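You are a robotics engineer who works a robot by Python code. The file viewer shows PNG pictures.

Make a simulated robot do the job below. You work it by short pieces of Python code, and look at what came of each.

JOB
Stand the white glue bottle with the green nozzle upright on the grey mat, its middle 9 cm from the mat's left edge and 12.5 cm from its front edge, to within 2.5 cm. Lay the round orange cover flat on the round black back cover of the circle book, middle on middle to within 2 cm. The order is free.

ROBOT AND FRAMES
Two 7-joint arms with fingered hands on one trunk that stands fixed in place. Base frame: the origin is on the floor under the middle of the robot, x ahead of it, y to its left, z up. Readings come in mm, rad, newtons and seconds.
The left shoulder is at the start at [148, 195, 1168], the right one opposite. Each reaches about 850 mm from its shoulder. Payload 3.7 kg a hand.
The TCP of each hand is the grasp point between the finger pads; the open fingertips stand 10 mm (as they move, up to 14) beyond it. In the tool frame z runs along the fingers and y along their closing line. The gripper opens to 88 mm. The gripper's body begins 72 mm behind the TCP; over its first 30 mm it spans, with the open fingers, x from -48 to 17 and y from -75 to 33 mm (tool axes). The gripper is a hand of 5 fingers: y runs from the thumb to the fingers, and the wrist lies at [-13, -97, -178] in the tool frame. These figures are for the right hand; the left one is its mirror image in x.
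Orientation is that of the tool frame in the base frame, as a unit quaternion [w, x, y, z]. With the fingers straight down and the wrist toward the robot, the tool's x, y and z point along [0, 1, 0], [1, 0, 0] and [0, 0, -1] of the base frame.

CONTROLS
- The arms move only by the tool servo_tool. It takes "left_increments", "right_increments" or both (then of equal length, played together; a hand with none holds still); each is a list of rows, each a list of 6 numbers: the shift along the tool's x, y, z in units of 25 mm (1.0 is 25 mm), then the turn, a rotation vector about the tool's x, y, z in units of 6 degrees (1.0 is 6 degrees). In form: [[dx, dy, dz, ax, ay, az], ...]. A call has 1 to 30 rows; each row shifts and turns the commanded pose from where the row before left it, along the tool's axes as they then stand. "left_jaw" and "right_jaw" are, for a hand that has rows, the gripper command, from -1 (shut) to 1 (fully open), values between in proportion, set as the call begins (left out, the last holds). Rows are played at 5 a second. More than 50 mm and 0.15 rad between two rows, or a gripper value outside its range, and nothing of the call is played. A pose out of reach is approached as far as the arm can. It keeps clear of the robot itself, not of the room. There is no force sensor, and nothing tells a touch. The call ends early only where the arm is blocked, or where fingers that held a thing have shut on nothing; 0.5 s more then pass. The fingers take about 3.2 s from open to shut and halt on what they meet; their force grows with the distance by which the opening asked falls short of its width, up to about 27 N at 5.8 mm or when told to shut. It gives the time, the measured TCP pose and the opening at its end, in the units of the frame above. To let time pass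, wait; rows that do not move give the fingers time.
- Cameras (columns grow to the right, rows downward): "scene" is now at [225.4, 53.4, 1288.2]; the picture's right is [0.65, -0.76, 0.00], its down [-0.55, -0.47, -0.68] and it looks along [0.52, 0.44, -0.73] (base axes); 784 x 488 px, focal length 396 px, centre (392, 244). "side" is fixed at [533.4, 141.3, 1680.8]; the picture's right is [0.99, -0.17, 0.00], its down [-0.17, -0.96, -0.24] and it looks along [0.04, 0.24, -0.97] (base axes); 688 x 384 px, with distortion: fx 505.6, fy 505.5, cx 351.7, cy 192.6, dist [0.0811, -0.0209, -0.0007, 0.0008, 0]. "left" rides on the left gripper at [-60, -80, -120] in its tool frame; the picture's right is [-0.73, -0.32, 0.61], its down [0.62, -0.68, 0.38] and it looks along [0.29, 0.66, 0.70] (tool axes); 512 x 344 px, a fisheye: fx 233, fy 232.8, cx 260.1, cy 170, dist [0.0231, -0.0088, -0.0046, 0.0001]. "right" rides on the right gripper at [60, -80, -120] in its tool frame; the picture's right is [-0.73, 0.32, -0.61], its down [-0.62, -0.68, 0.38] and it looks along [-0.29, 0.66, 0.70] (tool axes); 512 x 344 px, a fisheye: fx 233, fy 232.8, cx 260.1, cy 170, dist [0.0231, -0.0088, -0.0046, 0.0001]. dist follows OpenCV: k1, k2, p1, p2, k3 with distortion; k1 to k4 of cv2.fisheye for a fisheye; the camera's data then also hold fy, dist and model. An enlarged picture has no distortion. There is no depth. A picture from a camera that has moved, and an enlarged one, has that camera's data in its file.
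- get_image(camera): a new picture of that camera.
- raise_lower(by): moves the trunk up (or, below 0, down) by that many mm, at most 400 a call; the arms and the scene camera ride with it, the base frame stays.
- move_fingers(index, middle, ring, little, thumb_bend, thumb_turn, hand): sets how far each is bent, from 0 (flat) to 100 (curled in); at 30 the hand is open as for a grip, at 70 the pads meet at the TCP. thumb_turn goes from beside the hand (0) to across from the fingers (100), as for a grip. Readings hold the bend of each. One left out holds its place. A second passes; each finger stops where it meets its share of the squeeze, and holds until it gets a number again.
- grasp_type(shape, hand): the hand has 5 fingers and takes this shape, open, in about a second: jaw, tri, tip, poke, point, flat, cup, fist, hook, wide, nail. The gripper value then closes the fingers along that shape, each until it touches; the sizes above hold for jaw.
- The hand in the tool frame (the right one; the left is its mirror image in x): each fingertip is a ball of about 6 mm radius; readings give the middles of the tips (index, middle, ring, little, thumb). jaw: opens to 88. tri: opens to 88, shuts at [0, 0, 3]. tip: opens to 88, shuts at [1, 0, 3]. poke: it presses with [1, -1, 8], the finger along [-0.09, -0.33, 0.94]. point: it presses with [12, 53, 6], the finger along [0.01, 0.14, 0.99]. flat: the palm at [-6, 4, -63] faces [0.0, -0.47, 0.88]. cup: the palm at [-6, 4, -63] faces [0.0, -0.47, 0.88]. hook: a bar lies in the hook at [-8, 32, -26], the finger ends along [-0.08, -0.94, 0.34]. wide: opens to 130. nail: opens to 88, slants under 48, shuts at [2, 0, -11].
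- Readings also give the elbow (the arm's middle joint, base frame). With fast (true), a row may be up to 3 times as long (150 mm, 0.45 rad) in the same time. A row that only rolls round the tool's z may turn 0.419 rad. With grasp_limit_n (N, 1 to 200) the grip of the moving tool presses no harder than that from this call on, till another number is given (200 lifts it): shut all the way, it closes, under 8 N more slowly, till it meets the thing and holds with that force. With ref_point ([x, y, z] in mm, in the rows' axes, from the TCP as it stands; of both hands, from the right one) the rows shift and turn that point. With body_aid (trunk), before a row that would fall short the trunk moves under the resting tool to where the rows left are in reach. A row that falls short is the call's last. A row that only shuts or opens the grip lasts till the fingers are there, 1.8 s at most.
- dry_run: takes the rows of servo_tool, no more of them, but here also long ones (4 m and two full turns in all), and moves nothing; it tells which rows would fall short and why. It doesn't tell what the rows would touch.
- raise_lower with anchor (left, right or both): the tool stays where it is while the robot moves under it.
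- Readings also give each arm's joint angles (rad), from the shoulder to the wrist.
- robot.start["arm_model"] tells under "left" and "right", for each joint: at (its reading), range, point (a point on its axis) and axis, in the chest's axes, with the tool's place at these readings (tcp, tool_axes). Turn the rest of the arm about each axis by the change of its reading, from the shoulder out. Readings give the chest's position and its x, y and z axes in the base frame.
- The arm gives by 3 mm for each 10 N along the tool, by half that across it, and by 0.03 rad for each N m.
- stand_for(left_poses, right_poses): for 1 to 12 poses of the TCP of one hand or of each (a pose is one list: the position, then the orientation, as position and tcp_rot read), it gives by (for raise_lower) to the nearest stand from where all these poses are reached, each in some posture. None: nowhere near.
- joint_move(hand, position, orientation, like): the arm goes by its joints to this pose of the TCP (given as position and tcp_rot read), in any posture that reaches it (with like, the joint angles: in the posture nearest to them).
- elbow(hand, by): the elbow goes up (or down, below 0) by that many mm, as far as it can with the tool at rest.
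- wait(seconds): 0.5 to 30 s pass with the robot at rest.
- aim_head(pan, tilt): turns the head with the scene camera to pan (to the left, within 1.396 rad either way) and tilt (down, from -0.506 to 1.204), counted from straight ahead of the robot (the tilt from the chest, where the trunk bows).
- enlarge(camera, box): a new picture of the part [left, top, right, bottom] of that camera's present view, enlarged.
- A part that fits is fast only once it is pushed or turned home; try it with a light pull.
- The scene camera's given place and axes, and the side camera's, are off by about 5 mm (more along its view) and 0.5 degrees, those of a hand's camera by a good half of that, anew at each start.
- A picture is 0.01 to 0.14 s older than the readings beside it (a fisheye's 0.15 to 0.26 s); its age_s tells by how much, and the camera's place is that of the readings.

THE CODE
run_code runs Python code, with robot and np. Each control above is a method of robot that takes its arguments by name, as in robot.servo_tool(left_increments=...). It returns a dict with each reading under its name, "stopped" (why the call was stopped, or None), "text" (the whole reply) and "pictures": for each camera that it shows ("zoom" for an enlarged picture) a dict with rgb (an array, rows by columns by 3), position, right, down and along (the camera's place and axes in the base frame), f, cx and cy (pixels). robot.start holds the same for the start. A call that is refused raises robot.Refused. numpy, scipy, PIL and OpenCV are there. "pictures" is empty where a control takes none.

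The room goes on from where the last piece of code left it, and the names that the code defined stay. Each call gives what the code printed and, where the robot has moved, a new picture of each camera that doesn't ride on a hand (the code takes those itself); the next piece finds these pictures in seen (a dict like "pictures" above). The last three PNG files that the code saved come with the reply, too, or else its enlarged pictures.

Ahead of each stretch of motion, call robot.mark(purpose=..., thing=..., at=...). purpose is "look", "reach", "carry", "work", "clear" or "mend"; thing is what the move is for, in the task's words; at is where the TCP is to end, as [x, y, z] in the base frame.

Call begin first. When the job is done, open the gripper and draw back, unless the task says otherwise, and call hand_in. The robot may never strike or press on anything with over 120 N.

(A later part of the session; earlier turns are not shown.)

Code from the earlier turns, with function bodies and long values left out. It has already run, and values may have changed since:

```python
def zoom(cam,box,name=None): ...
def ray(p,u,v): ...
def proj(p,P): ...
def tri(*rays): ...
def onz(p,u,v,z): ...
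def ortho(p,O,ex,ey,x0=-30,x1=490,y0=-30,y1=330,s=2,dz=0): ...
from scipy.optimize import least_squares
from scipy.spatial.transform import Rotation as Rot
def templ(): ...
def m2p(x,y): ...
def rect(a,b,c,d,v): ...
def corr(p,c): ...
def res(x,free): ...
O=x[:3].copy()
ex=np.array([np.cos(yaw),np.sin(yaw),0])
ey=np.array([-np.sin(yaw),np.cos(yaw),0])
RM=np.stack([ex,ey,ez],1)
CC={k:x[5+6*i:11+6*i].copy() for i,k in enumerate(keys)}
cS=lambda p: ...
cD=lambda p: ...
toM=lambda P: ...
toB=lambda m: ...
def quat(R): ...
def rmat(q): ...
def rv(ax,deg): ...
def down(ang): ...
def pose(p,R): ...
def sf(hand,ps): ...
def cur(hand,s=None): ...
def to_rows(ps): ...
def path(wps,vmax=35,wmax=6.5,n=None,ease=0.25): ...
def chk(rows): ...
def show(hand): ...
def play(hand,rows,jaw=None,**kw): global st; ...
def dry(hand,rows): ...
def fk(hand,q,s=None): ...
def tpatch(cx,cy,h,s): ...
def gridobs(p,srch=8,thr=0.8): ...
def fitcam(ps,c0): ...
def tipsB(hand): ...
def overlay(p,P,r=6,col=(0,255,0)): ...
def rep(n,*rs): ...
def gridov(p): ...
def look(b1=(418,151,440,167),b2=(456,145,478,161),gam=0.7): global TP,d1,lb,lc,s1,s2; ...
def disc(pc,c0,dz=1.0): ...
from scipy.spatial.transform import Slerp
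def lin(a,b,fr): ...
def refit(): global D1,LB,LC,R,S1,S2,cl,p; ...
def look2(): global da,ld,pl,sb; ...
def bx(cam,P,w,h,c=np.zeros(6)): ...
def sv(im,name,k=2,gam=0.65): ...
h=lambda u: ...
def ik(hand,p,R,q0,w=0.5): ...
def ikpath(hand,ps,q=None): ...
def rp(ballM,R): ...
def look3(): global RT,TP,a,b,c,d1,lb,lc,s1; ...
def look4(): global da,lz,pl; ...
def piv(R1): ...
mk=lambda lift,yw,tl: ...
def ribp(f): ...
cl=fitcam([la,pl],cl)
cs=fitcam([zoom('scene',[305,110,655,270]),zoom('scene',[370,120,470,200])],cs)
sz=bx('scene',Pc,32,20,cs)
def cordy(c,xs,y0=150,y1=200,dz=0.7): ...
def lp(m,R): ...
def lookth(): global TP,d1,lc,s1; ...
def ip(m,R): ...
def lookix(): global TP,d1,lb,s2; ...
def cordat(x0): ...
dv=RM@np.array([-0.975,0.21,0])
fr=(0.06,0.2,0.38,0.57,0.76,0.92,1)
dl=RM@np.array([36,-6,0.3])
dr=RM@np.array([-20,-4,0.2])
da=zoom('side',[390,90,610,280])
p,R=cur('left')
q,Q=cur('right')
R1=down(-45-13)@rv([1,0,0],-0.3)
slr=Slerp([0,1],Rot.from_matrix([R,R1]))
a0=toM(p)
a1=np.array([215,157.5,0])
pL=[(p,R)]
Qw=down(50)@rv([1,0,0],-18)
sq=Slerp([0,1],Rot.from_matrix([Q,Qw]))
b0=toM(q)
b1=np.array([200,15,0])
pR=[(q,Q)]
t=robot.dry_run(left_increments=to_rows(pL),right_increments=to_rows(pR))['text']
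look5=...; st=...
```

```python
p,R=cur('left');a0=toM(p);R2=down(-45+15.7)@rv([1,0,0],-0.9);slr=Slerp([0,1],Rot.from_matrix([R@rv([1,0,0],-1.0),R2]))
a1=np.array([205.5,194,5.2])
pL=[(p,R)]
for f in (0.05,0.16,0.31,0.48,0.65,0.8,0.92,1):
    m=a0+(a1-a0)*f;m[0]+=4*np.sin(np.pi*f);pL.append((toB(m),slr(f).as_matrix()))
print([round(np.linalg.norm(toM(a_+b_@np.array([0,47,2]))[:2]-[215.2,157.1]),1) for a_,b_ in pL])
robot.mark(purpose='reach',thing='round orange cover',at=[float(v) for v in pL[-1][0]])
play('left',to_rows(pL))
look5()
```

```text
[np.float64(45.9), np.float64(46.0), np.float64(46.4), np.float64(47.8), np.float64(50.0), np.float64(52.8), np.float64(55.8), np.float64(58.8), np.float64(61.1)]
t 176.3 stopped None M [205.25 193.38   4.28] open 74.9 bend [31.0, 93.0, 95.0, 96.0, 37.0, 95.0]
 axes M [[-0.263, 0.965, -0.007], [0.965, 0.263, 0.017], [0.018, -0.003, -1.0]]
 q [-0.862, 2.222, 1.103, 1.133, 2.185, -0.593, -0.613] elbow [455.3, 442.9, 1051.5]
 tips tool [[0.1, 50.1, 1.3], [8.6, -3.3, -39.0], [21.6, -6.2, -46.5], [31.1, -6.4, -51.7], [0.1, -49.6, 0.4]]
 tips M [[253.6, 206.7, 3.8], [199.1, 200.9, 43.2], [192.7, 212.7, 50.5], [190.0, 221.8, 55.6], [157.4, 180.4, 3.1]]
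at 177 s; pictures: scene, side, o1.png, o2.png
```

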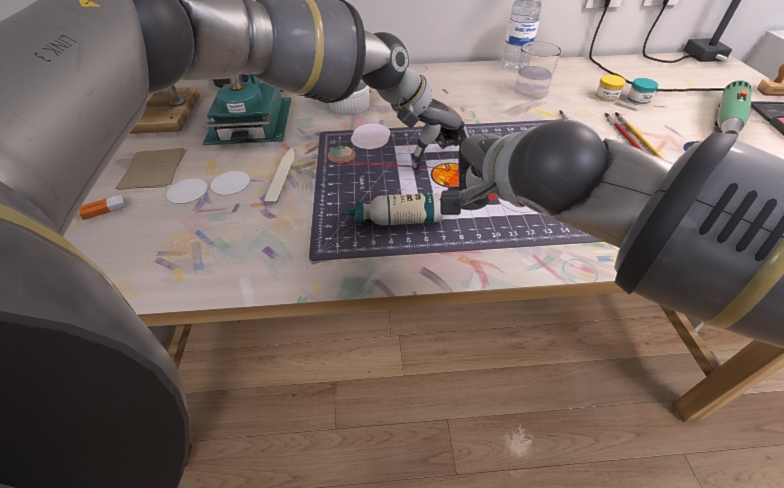

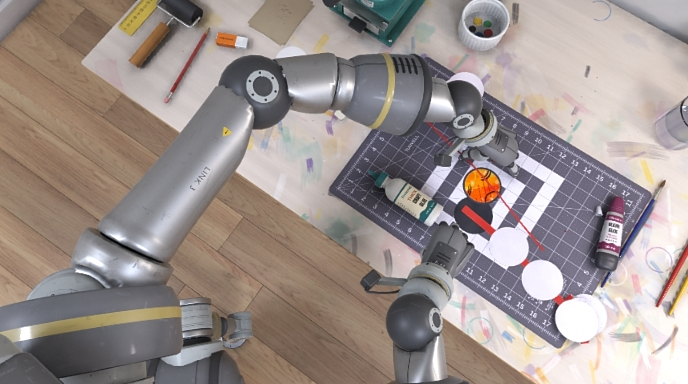

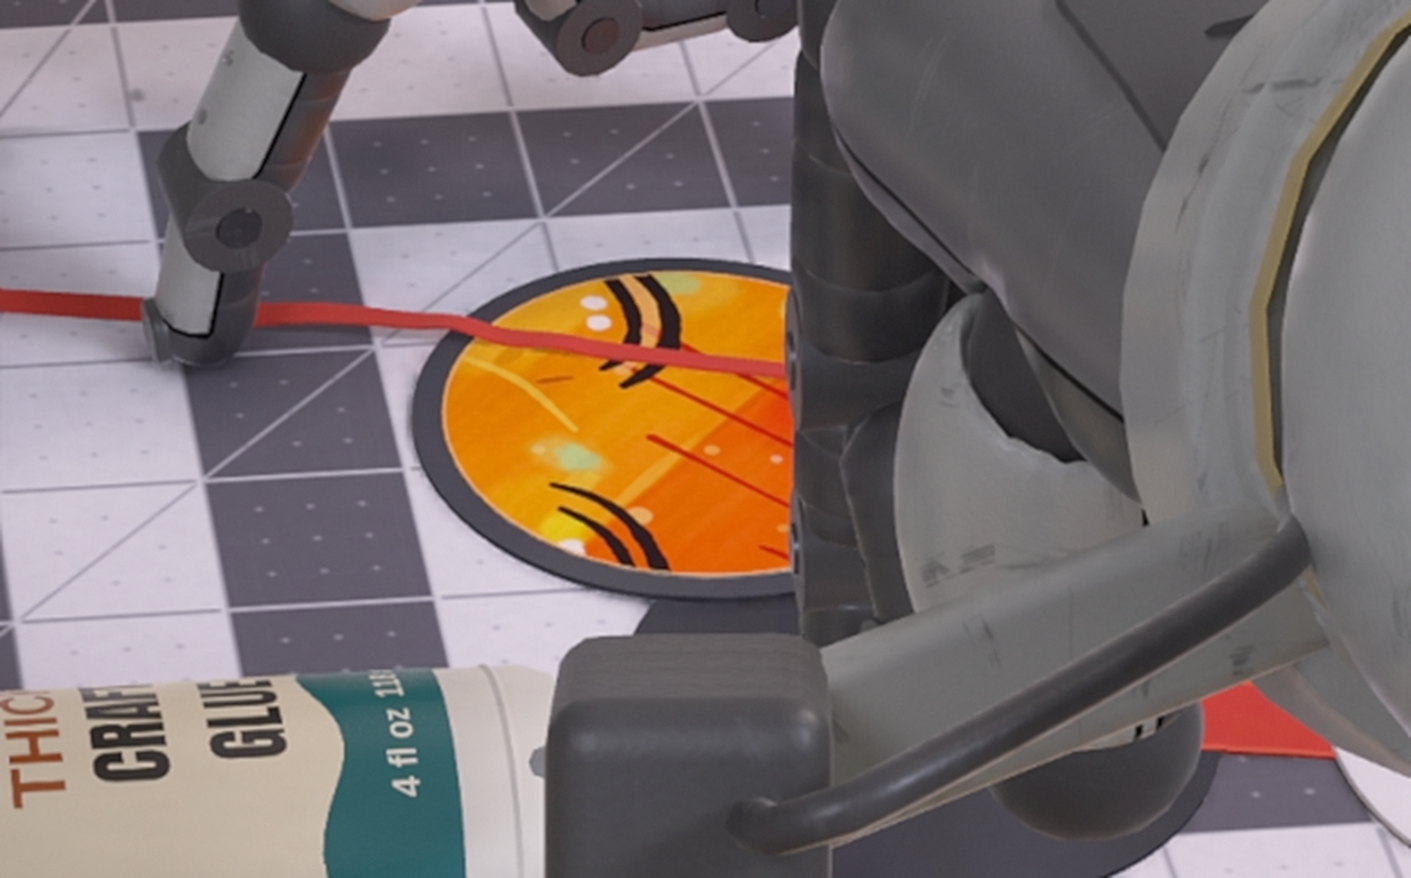

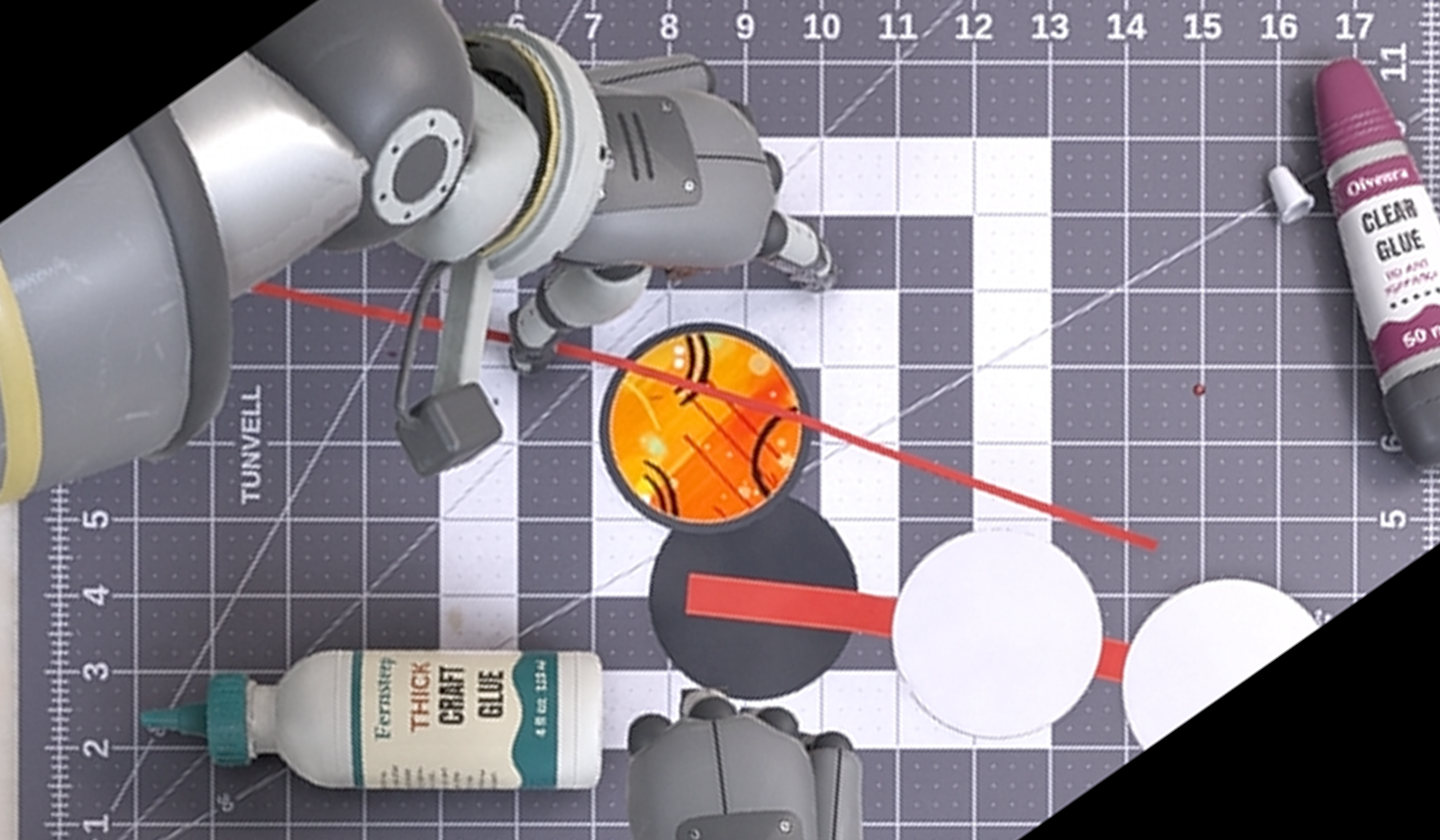

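```python
def black(c0):
    pc=cD(bx('side',toB((c0[0],c0[1],0)),54,30,CC['d_all']));s=6;h=46
    from scipy.ndimage import map_coordinates
    g=ortho(pc,O,ex,ey,c0[0]-h,c0[0]+h,c0[1]-h,c0[1]+h,s,0.8).astype(float)[...,1];rr=np.arange(28,43,0.1);pts=[]
    for a in np.radians(np.arange(0,360,3)):
        v=map_coordinates(g,[(h-rr*np.sin(a))*s,(h+rr*np.cos(a))*s],order=1)
        if v[:10].max()<85 and v[-10:].min()>95:
            k=np.argmax(v>(v[:10].mean()+min(v[-10:].mean(),150))/2);pts.append((c0[0]+rr[k]*np.cos(a),c0[1]+rr[k]*np.sin(a)))
    pts=np.array(pts);return least_squares(lambda x:np.hypot(*(pts-x[:2]).T)-x[2],[c0[0],c0[1],35],loss='cauchy',f_scale=0.3).x,len(pts)
bk=black((231,100.5));print(bk);BK=bk[0][:2]
oc=disc(cD(bx('side',toB((216,157,0)),45,25,CC['d_all'])),(215,157),1.2)[0][:2];u_=(BK-oc)/np.linalg.norm(BK-oc);print(oc,u_,np.linalg.norm(BK-oc))
p,R=cur('left');a0=toM(p);R3=down(-45+np.degrees(np.arctan2(u_[1],u_[0]))+90);slr=Slerp([0,1],Rot.from_matrix([R,R3]))
a1=np.r_[oc-41*u_+[0.8,0.8],0]
pL=[(p,R)]
for f,z in ((0,10),(0.1,14),(0.2,15),(0.35,15),(0.5,15),(0.65,15),(0.8,15),(0.9,14.5),(1,14),(1,13),(1,12),(1,11),(1,10),(1,9),(1,8),(1,7)):
    m=a0+(a1-a0)*f;m[2]=z;pL.append((toB(m),slr(f).as_matrix()))
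robot.mark(purpose='reach',thing='round orange cover',at=[float(v) for v in pL[-1][0]])
play('left',to_rows(pL),jaw=-0.6,grasp_limit_n=200)
look5()
lz=zoom('left',[225,140,365,280]);sv(lz['rgb'],'o3.png',1.8,0.75)
```

```text
(array([231.37, 101.23,  35.02]), 67)
[215.21 157.08] [ 0.28 -0.96] 58.137049704613915
t 182.9 stopped None M [203.97 197.91   7.48] open 17.7 bend [62.0, 93.0, 95.0, 96.0, 62.0, 100.0]
 axes M [[-0.281, 0.96, 0.0], [0.96, 0.281, 0.0], [0.0, 0.0, -1.0]]
 q [-0.848, 2.234, 1.089, 1.115, 2.171, -0.604, -0.586] elbow [457.2, 443.5, 1059.0]
 tips tool [[0.6, 13.4, 3.4], [6.6, -3.1, -40.0], [21.6, -6.2, -46.5], [31.1, -6.3, -52.6], [0.0, -16.3, 1.9]]
 tips M [[216.7, 202.3, 4.1], [199.1, 203.4, 47.5], [191.9, 216.9, 54.0], [189.2, 226.0, 60.1], [188.3, 193.3, 5.6]]
at 183 s; pictures: scene, side, o1.png, o2.png, o3.png
```

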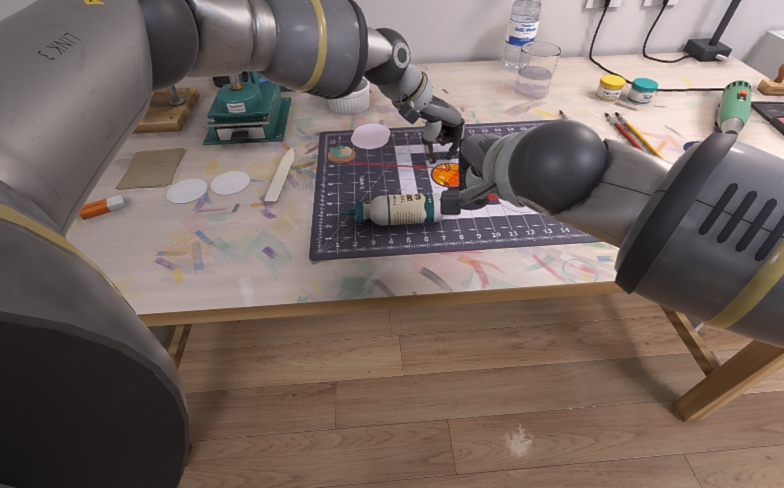

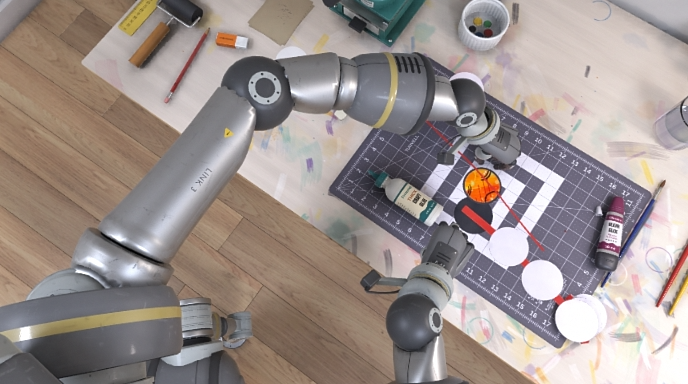

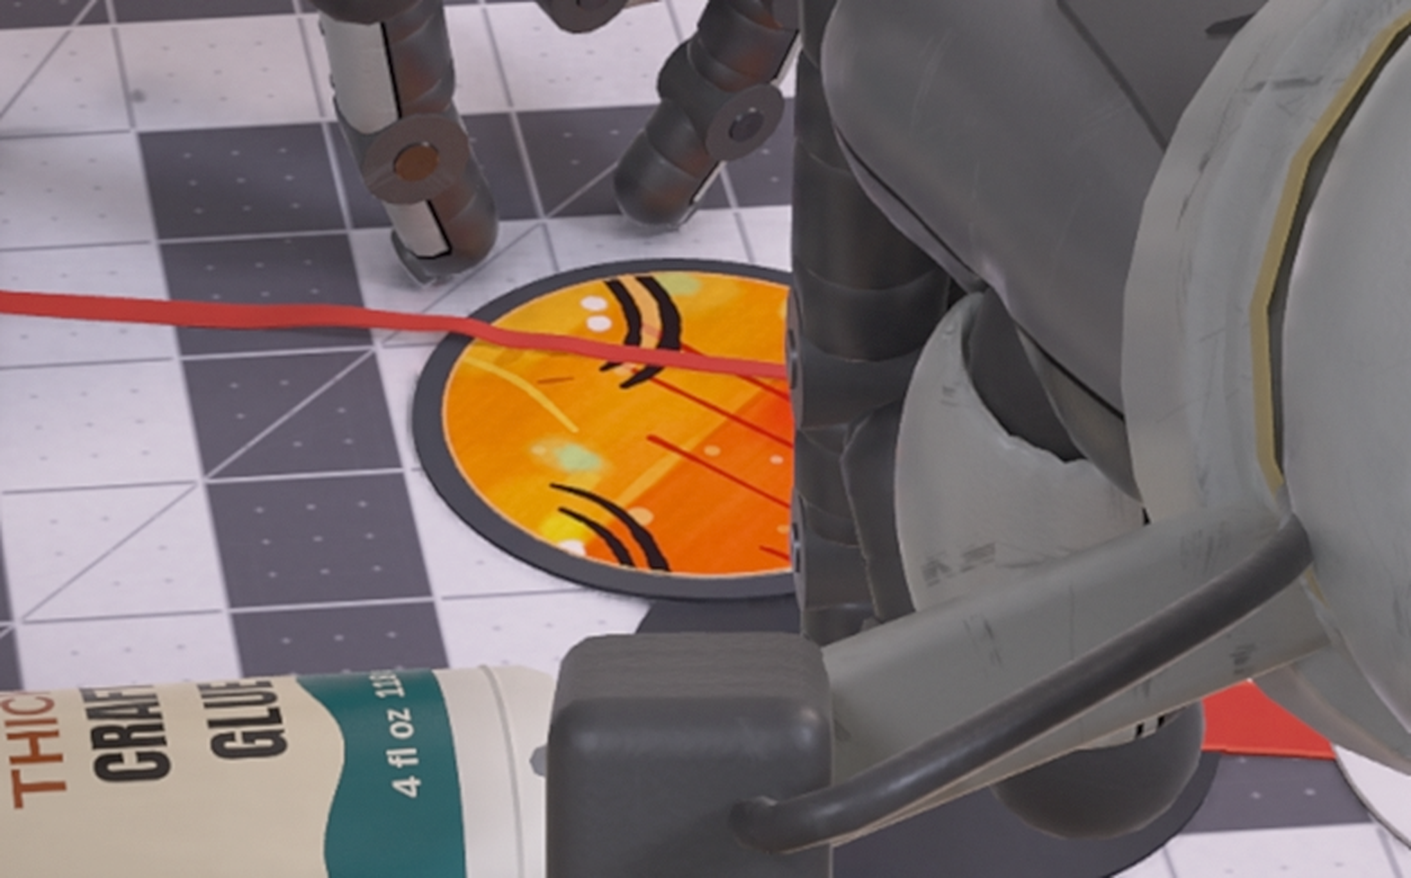

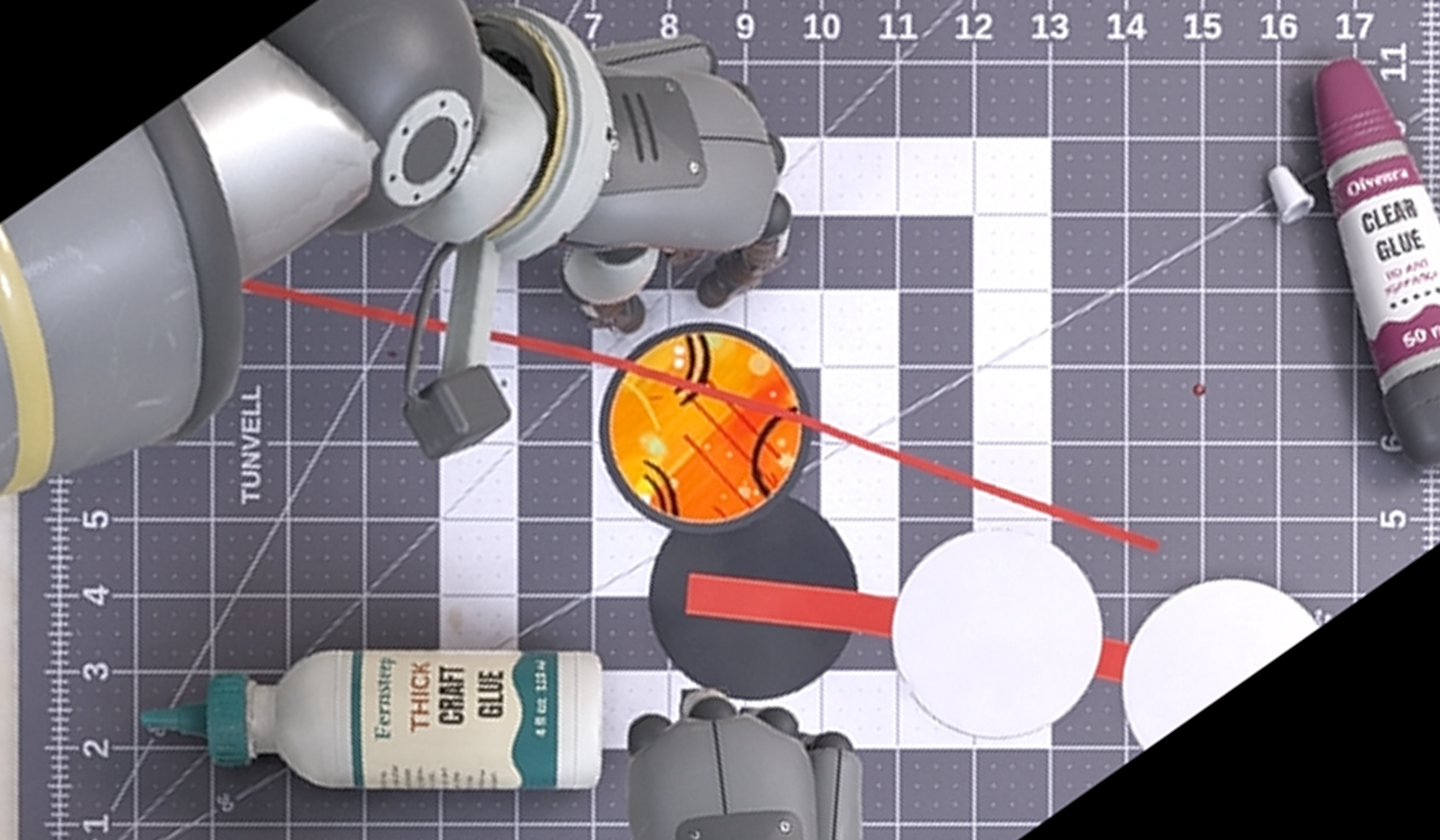

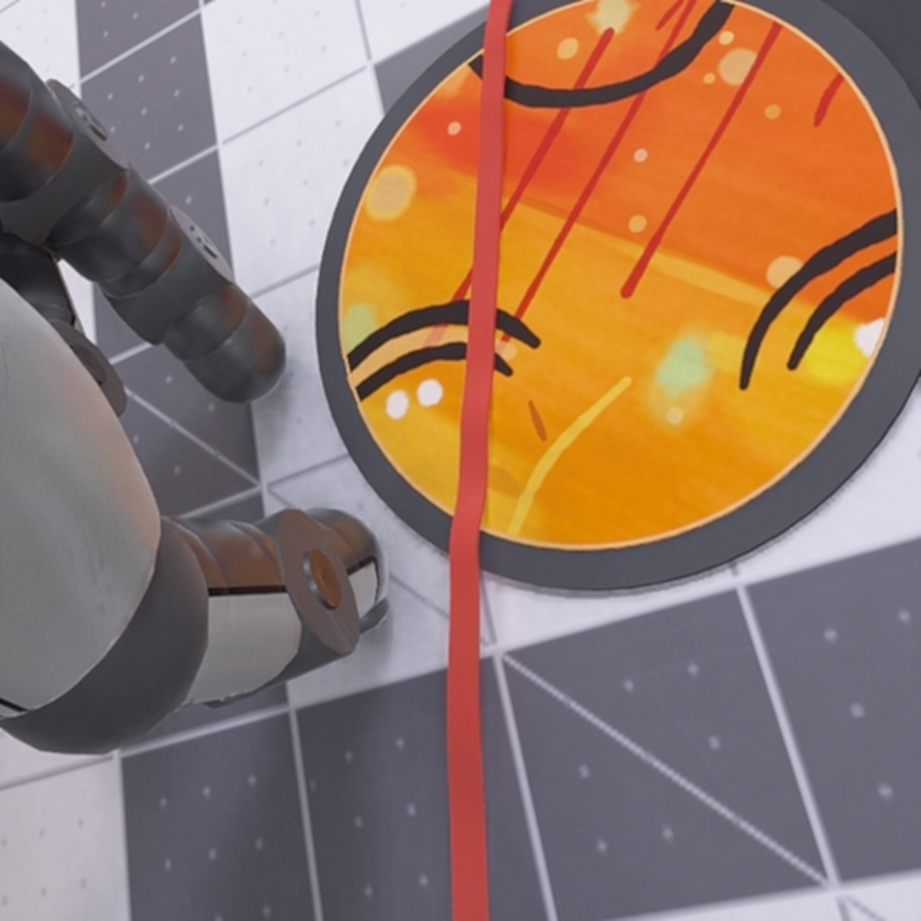

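```python
p,R=cur('left');U=RM@np.r_[u_,0];Rp=R@rv([1,0,0],-1.8)
robot.mark(purpose='carry',thing='round orange cover',at=[float(v) for v in toB(np.r_[BK-35.5*u_,7])])
play('left',to_rows([(p,R)]+[(p+U*d_+R[:,1]*1.5+[0,0,-0.7],Rp) for d_ in (2,6,11,16,21,26)]))
look5()
lz=zoom('left',[225,140,365,280]);sv(lz['rgb'],'o3.png',1.8,0.75)
print(disc(cD(bx('side',toB((220,140,0)),45,25,CC['d_all'])),(220,139),1.5),black(BK))
```

```text
t 184.5 stopped None M [214.02 173.72   8.38] open 16.0 bend [62.0, 93.0, 95.0, 96.0, 63.0, 100.0]
 axes M [[-0.281, 0.96, 0.008], [0.959, 0.281, 0.037], [0.034, 0.018, -0.999]]
 q [-0.824, 2.197, 1.068, 1.257, 2.056, -0.518, -0.449] elbow [449.4, 451.3, 1062.9]
 tips tool [[0.6, 13.4, 3.4], [6.6, -3.1, -40.0], [21.6, -6.2, -46.5], [31.1, -6.3, -52.6], [-0.4, -14.1, 3.1]]
 tips M [[226.8, 178.1, 5.5], [207.8, 178.5, 48.3], [200.4, 191.9, 54.8], [197.5, 200.8, 61.0], [200.7, 169.4, 4.8]]
(array([222.45, 140.31,  31.83]), 109) (array([231.31, 101.16,  35.04]), 57)
at 185 s; pictures: scene, side, o1.png, o2.png, o3.png
```

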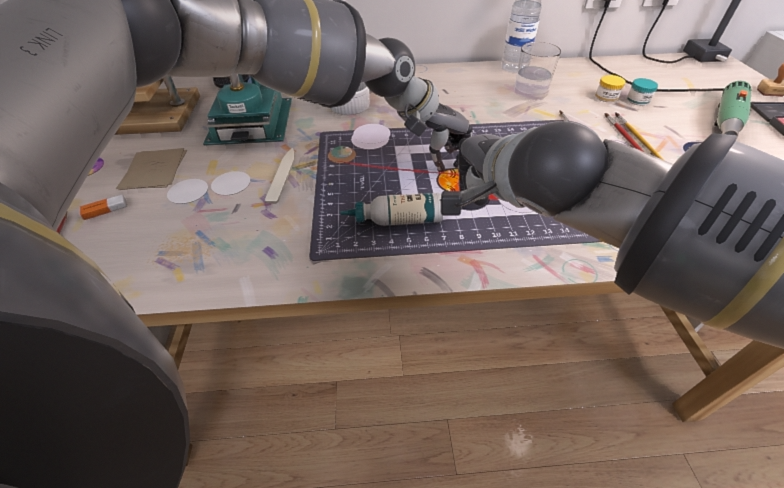

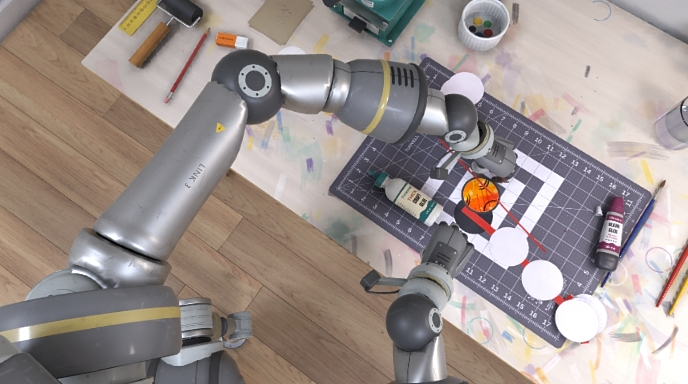

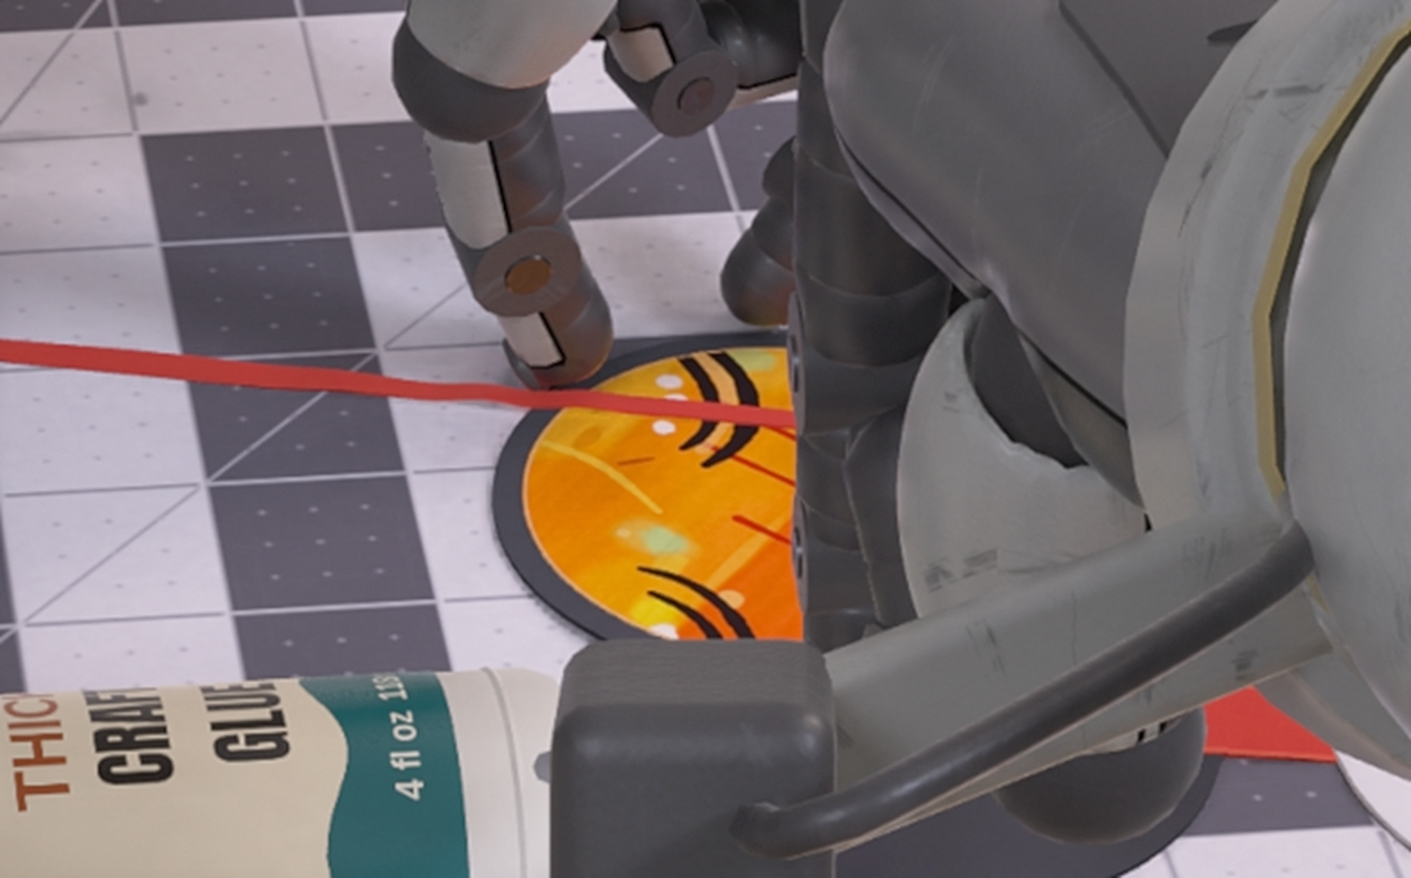

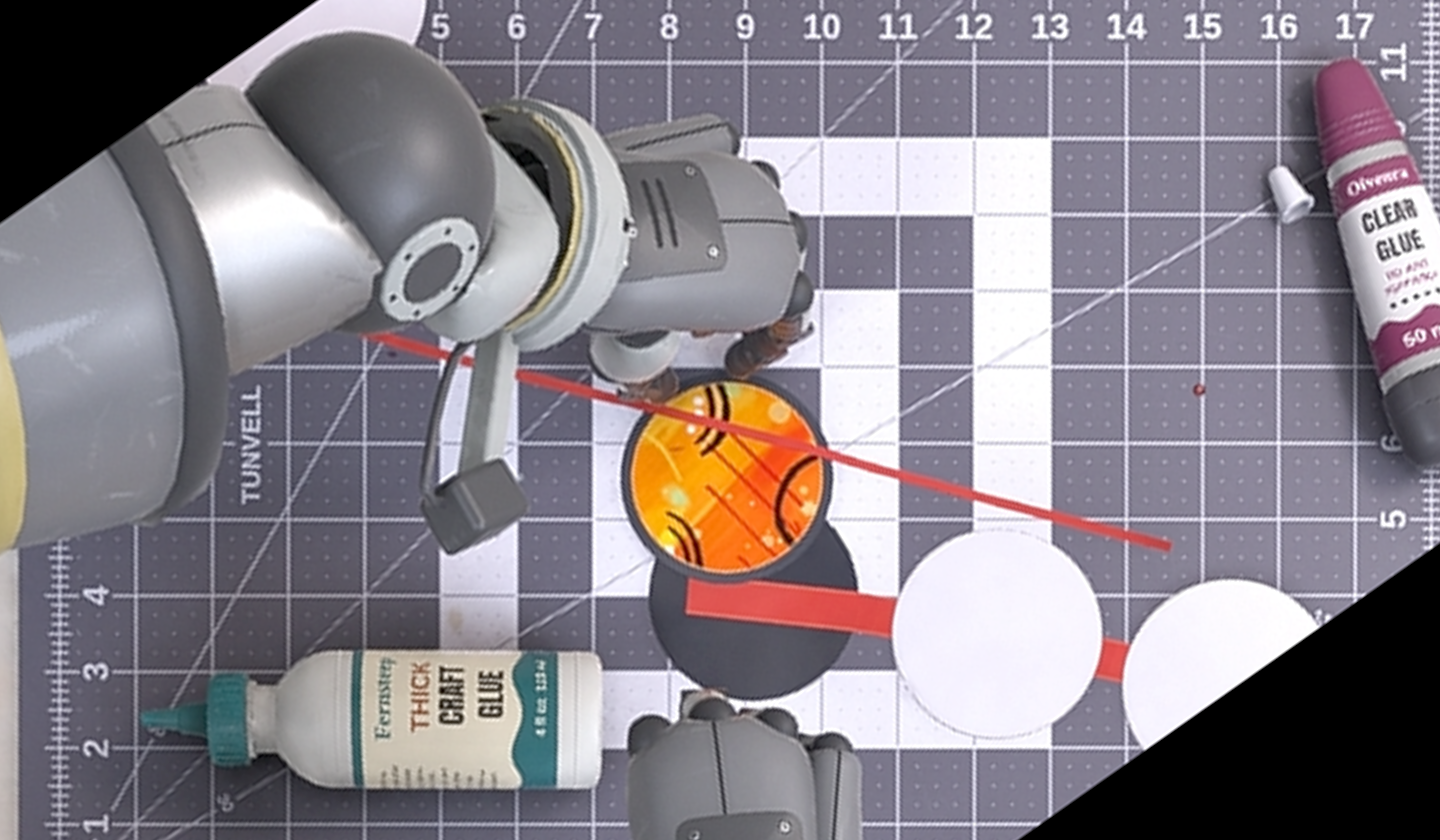

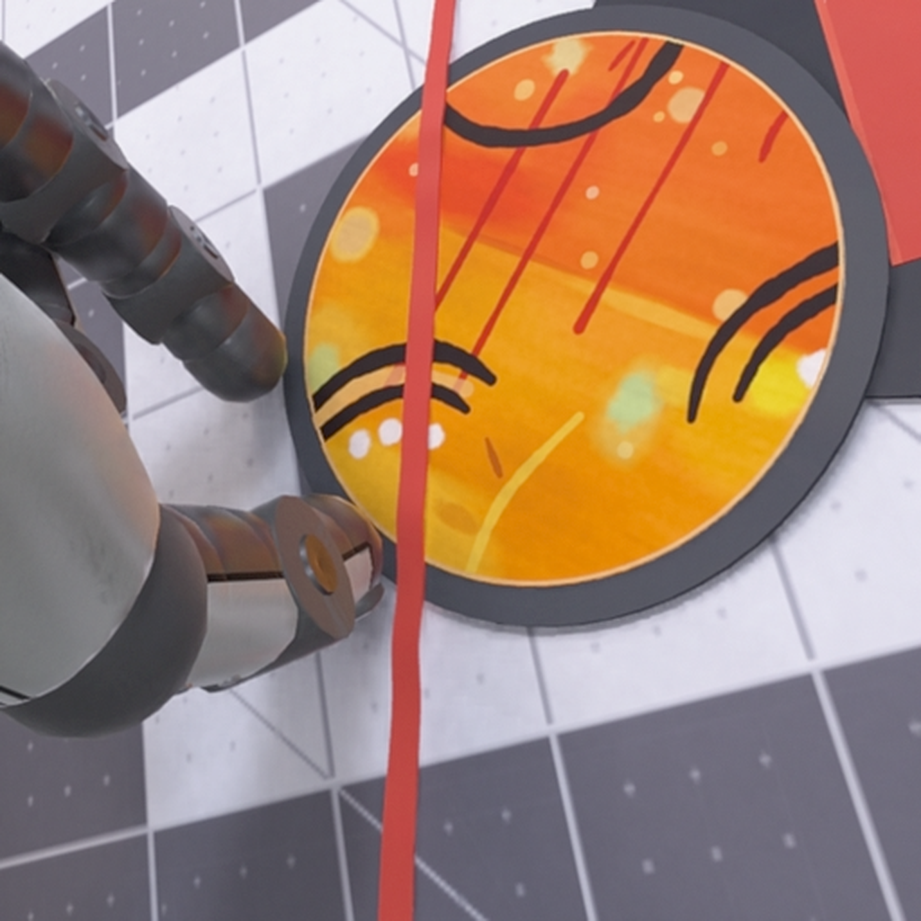

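```python
p,R=cur('left');oc=np.array([222.45,140.31]);u_=(BK-oc)/np.linalg.norm(BK-oc);U=RM@np.r_[u_,0];Rp=R@rv([1,0,0],1.0)
robot.mark(purpose='carry',thing='round orange cover',at=[float(v) for v in p+U*40])
play('left',to_rows([(p,R)]+[(p+U*d_+[0,0,-0.4],Rp) for d_ in (2,7,13,19,25,30,33)]))
look5()
lz=zoom('left',[225,140,365,280]);sv(lz['rgb'],'o3.png',1.8,0.75)
print(disc(cD(bx('side',toB((228,110,0)),45,25,CC['d_all'])),(230,109),2),disc(corr(lz,cl),(230,109),2))
```

```text
t 186.3 stopped None M [220.31 141.55   8.08] open 16.7 bend [62.0, 93.0, 95.0, 96.0, 62.0, 100.0]
 axes M [[-0.281, 0.96, 0.006], [0.959, 0.281, 0.017], [0.015, 0.011, -1.0]]
 q [-0.737, 2.196, 0.956, 1.395, 1.927, -0.463, -0.248] elbow [449.5, 451.9, 1076.9]
 tips tool [[0.6, 13.4, 3.4], [6.6, -3.1, -40.0], [21.6, -6.2, -46.5], [31.1, -6.3, -52.6], [1.3, -16.6, 3.0]]
 tips M [[233.1, 145.9, 4.9], [214.9, 146.6, 48.1], [207.6, 160.0, 54.6], [204.7, 169.1, 60.7], [204.1, 138.2, 4.8]]
(array([226.29, 109.72,  31.84]), 104) (array([225.38, 109.89,  31.64]), 104)
at 186 s; pictures: scene, side, o1.png, o2.png, o3.png
```

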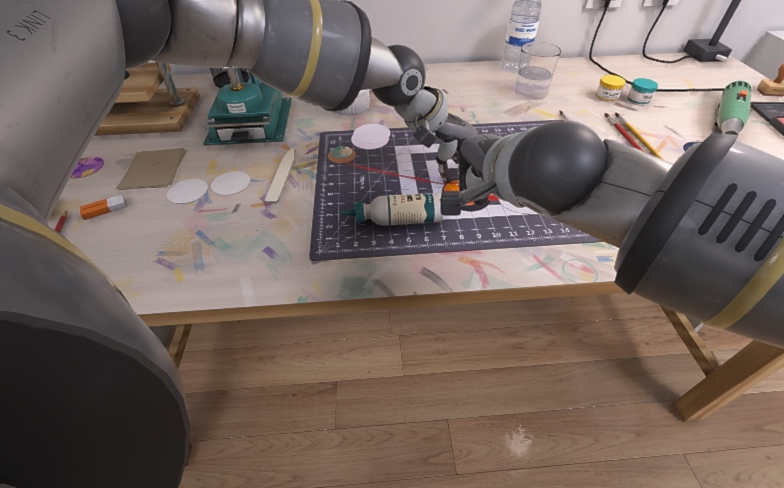

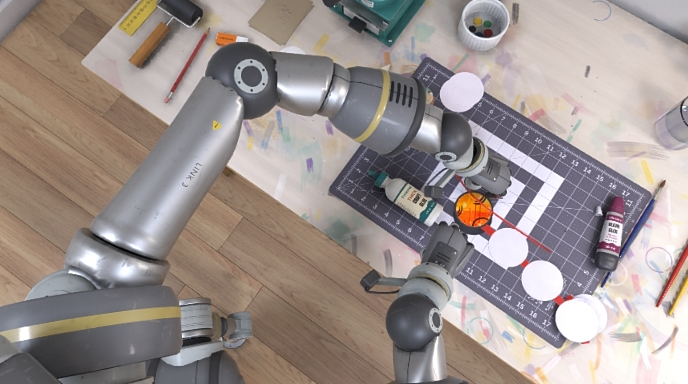

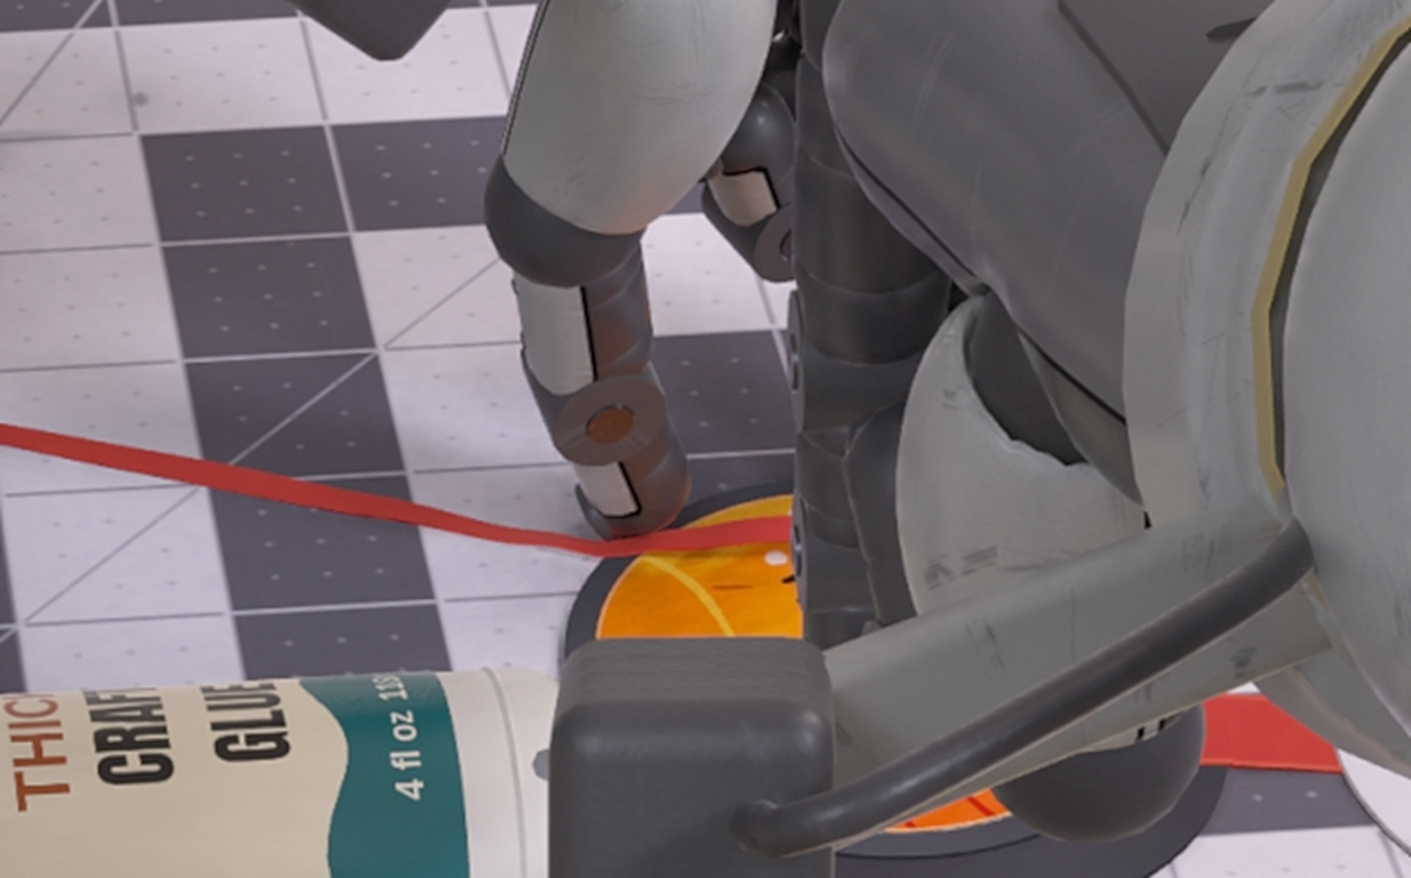

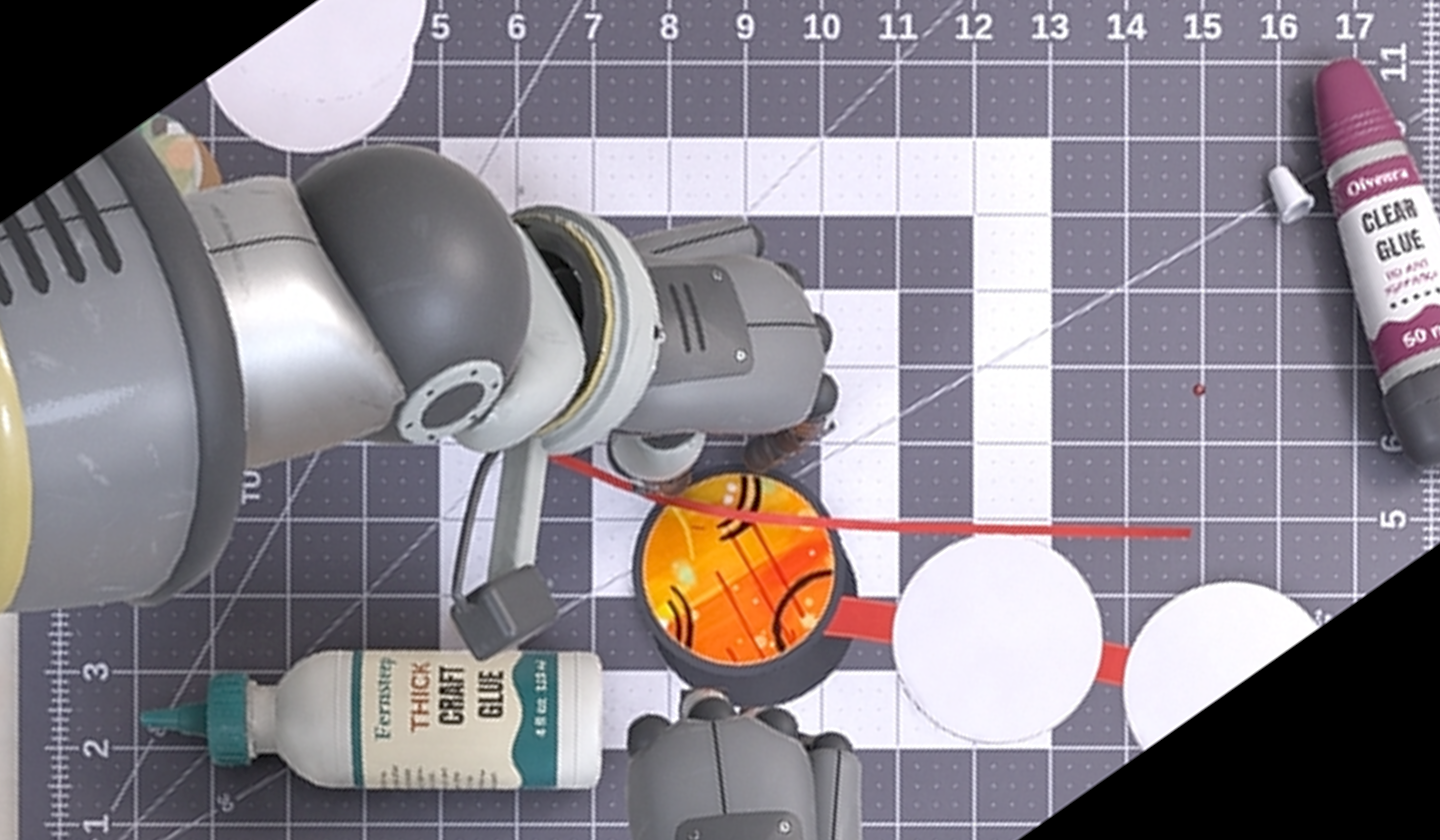

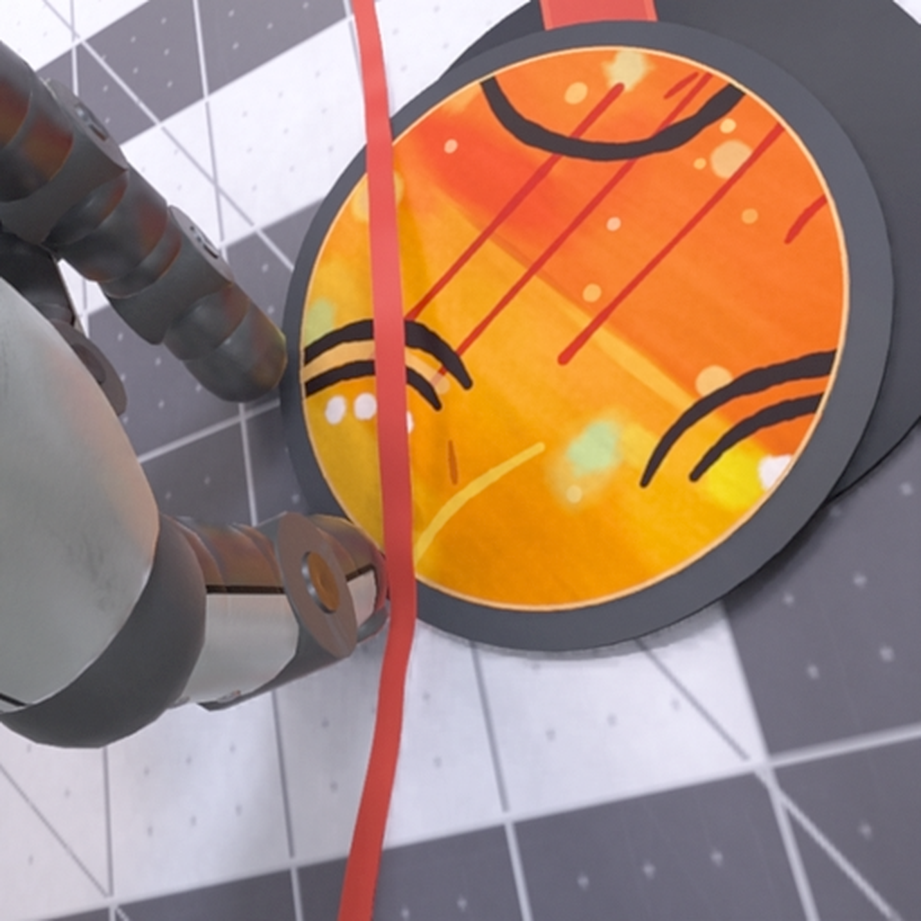

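```python
r=look5()
print(type(r))
show('left') if False else None
print(st['text'])
```

```text
<class 'NoneType'>
t: 186.3
left_position: [798.2, 316.6, 772.5]
left_tcp_rot: [0.006, 0.86, 0.51, 0.007]
left_opening: 16.7
left_shape: tip
left_bend: [62.0, 93.0, 95.0, 96.0, 62.0, 100.0]
left_fingertips: [[0.6, 13.4, 3.4], [6.6, -3.1, -40.0], [21.6, -6.2, -46.5], [31.1, -6.3, -52.6], [1.3, -16.6, 3.0]]
left_joint angles: [-0.737, 2.196, 0.956, 1.395, 1.927, -0.463, -0.248]
left_elbow: [449.5, 451.9, 1076.9]
right_position: [693.8, 241.9, 843.0]
right_tcp_rot: [0.055, 0.339, 0.927, 0.148]
right_opening: 0.0
right_shape: poke
right_bend: [71.0, 93.0, 95.0, 96.0, 100.0, 100.0]
right_fingertips: [[1.9, 1.8, 2.2], [-7.0, -3.3, -38.8], [-21.1, -6.1, -45.8], [-31.4, -7.1, -52.0], [5.2, -2.3, -35.4]]
right_joint angles: [2.044, 0.054, -1.578, 1.555, -2.484, 0.831, -2.215]
right_elbow: [562.7, -183.4, 995.0]
left joints allow a turn about the tool's z of: [1.047, 0.0]
trunk travel left (down, up): [-89.0, 326.0]
chest position: [215.4, -0.1, 1073.4]
chest axes: [[0.7829, 0.0, -0.6222], [0.0, 1.0, 0.0001], [0.6222, -0.0001, 0.7829]]
head pan, tilt: [0.707, 0.817]
at 186 s; pictures: o1.png, o2.png
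```

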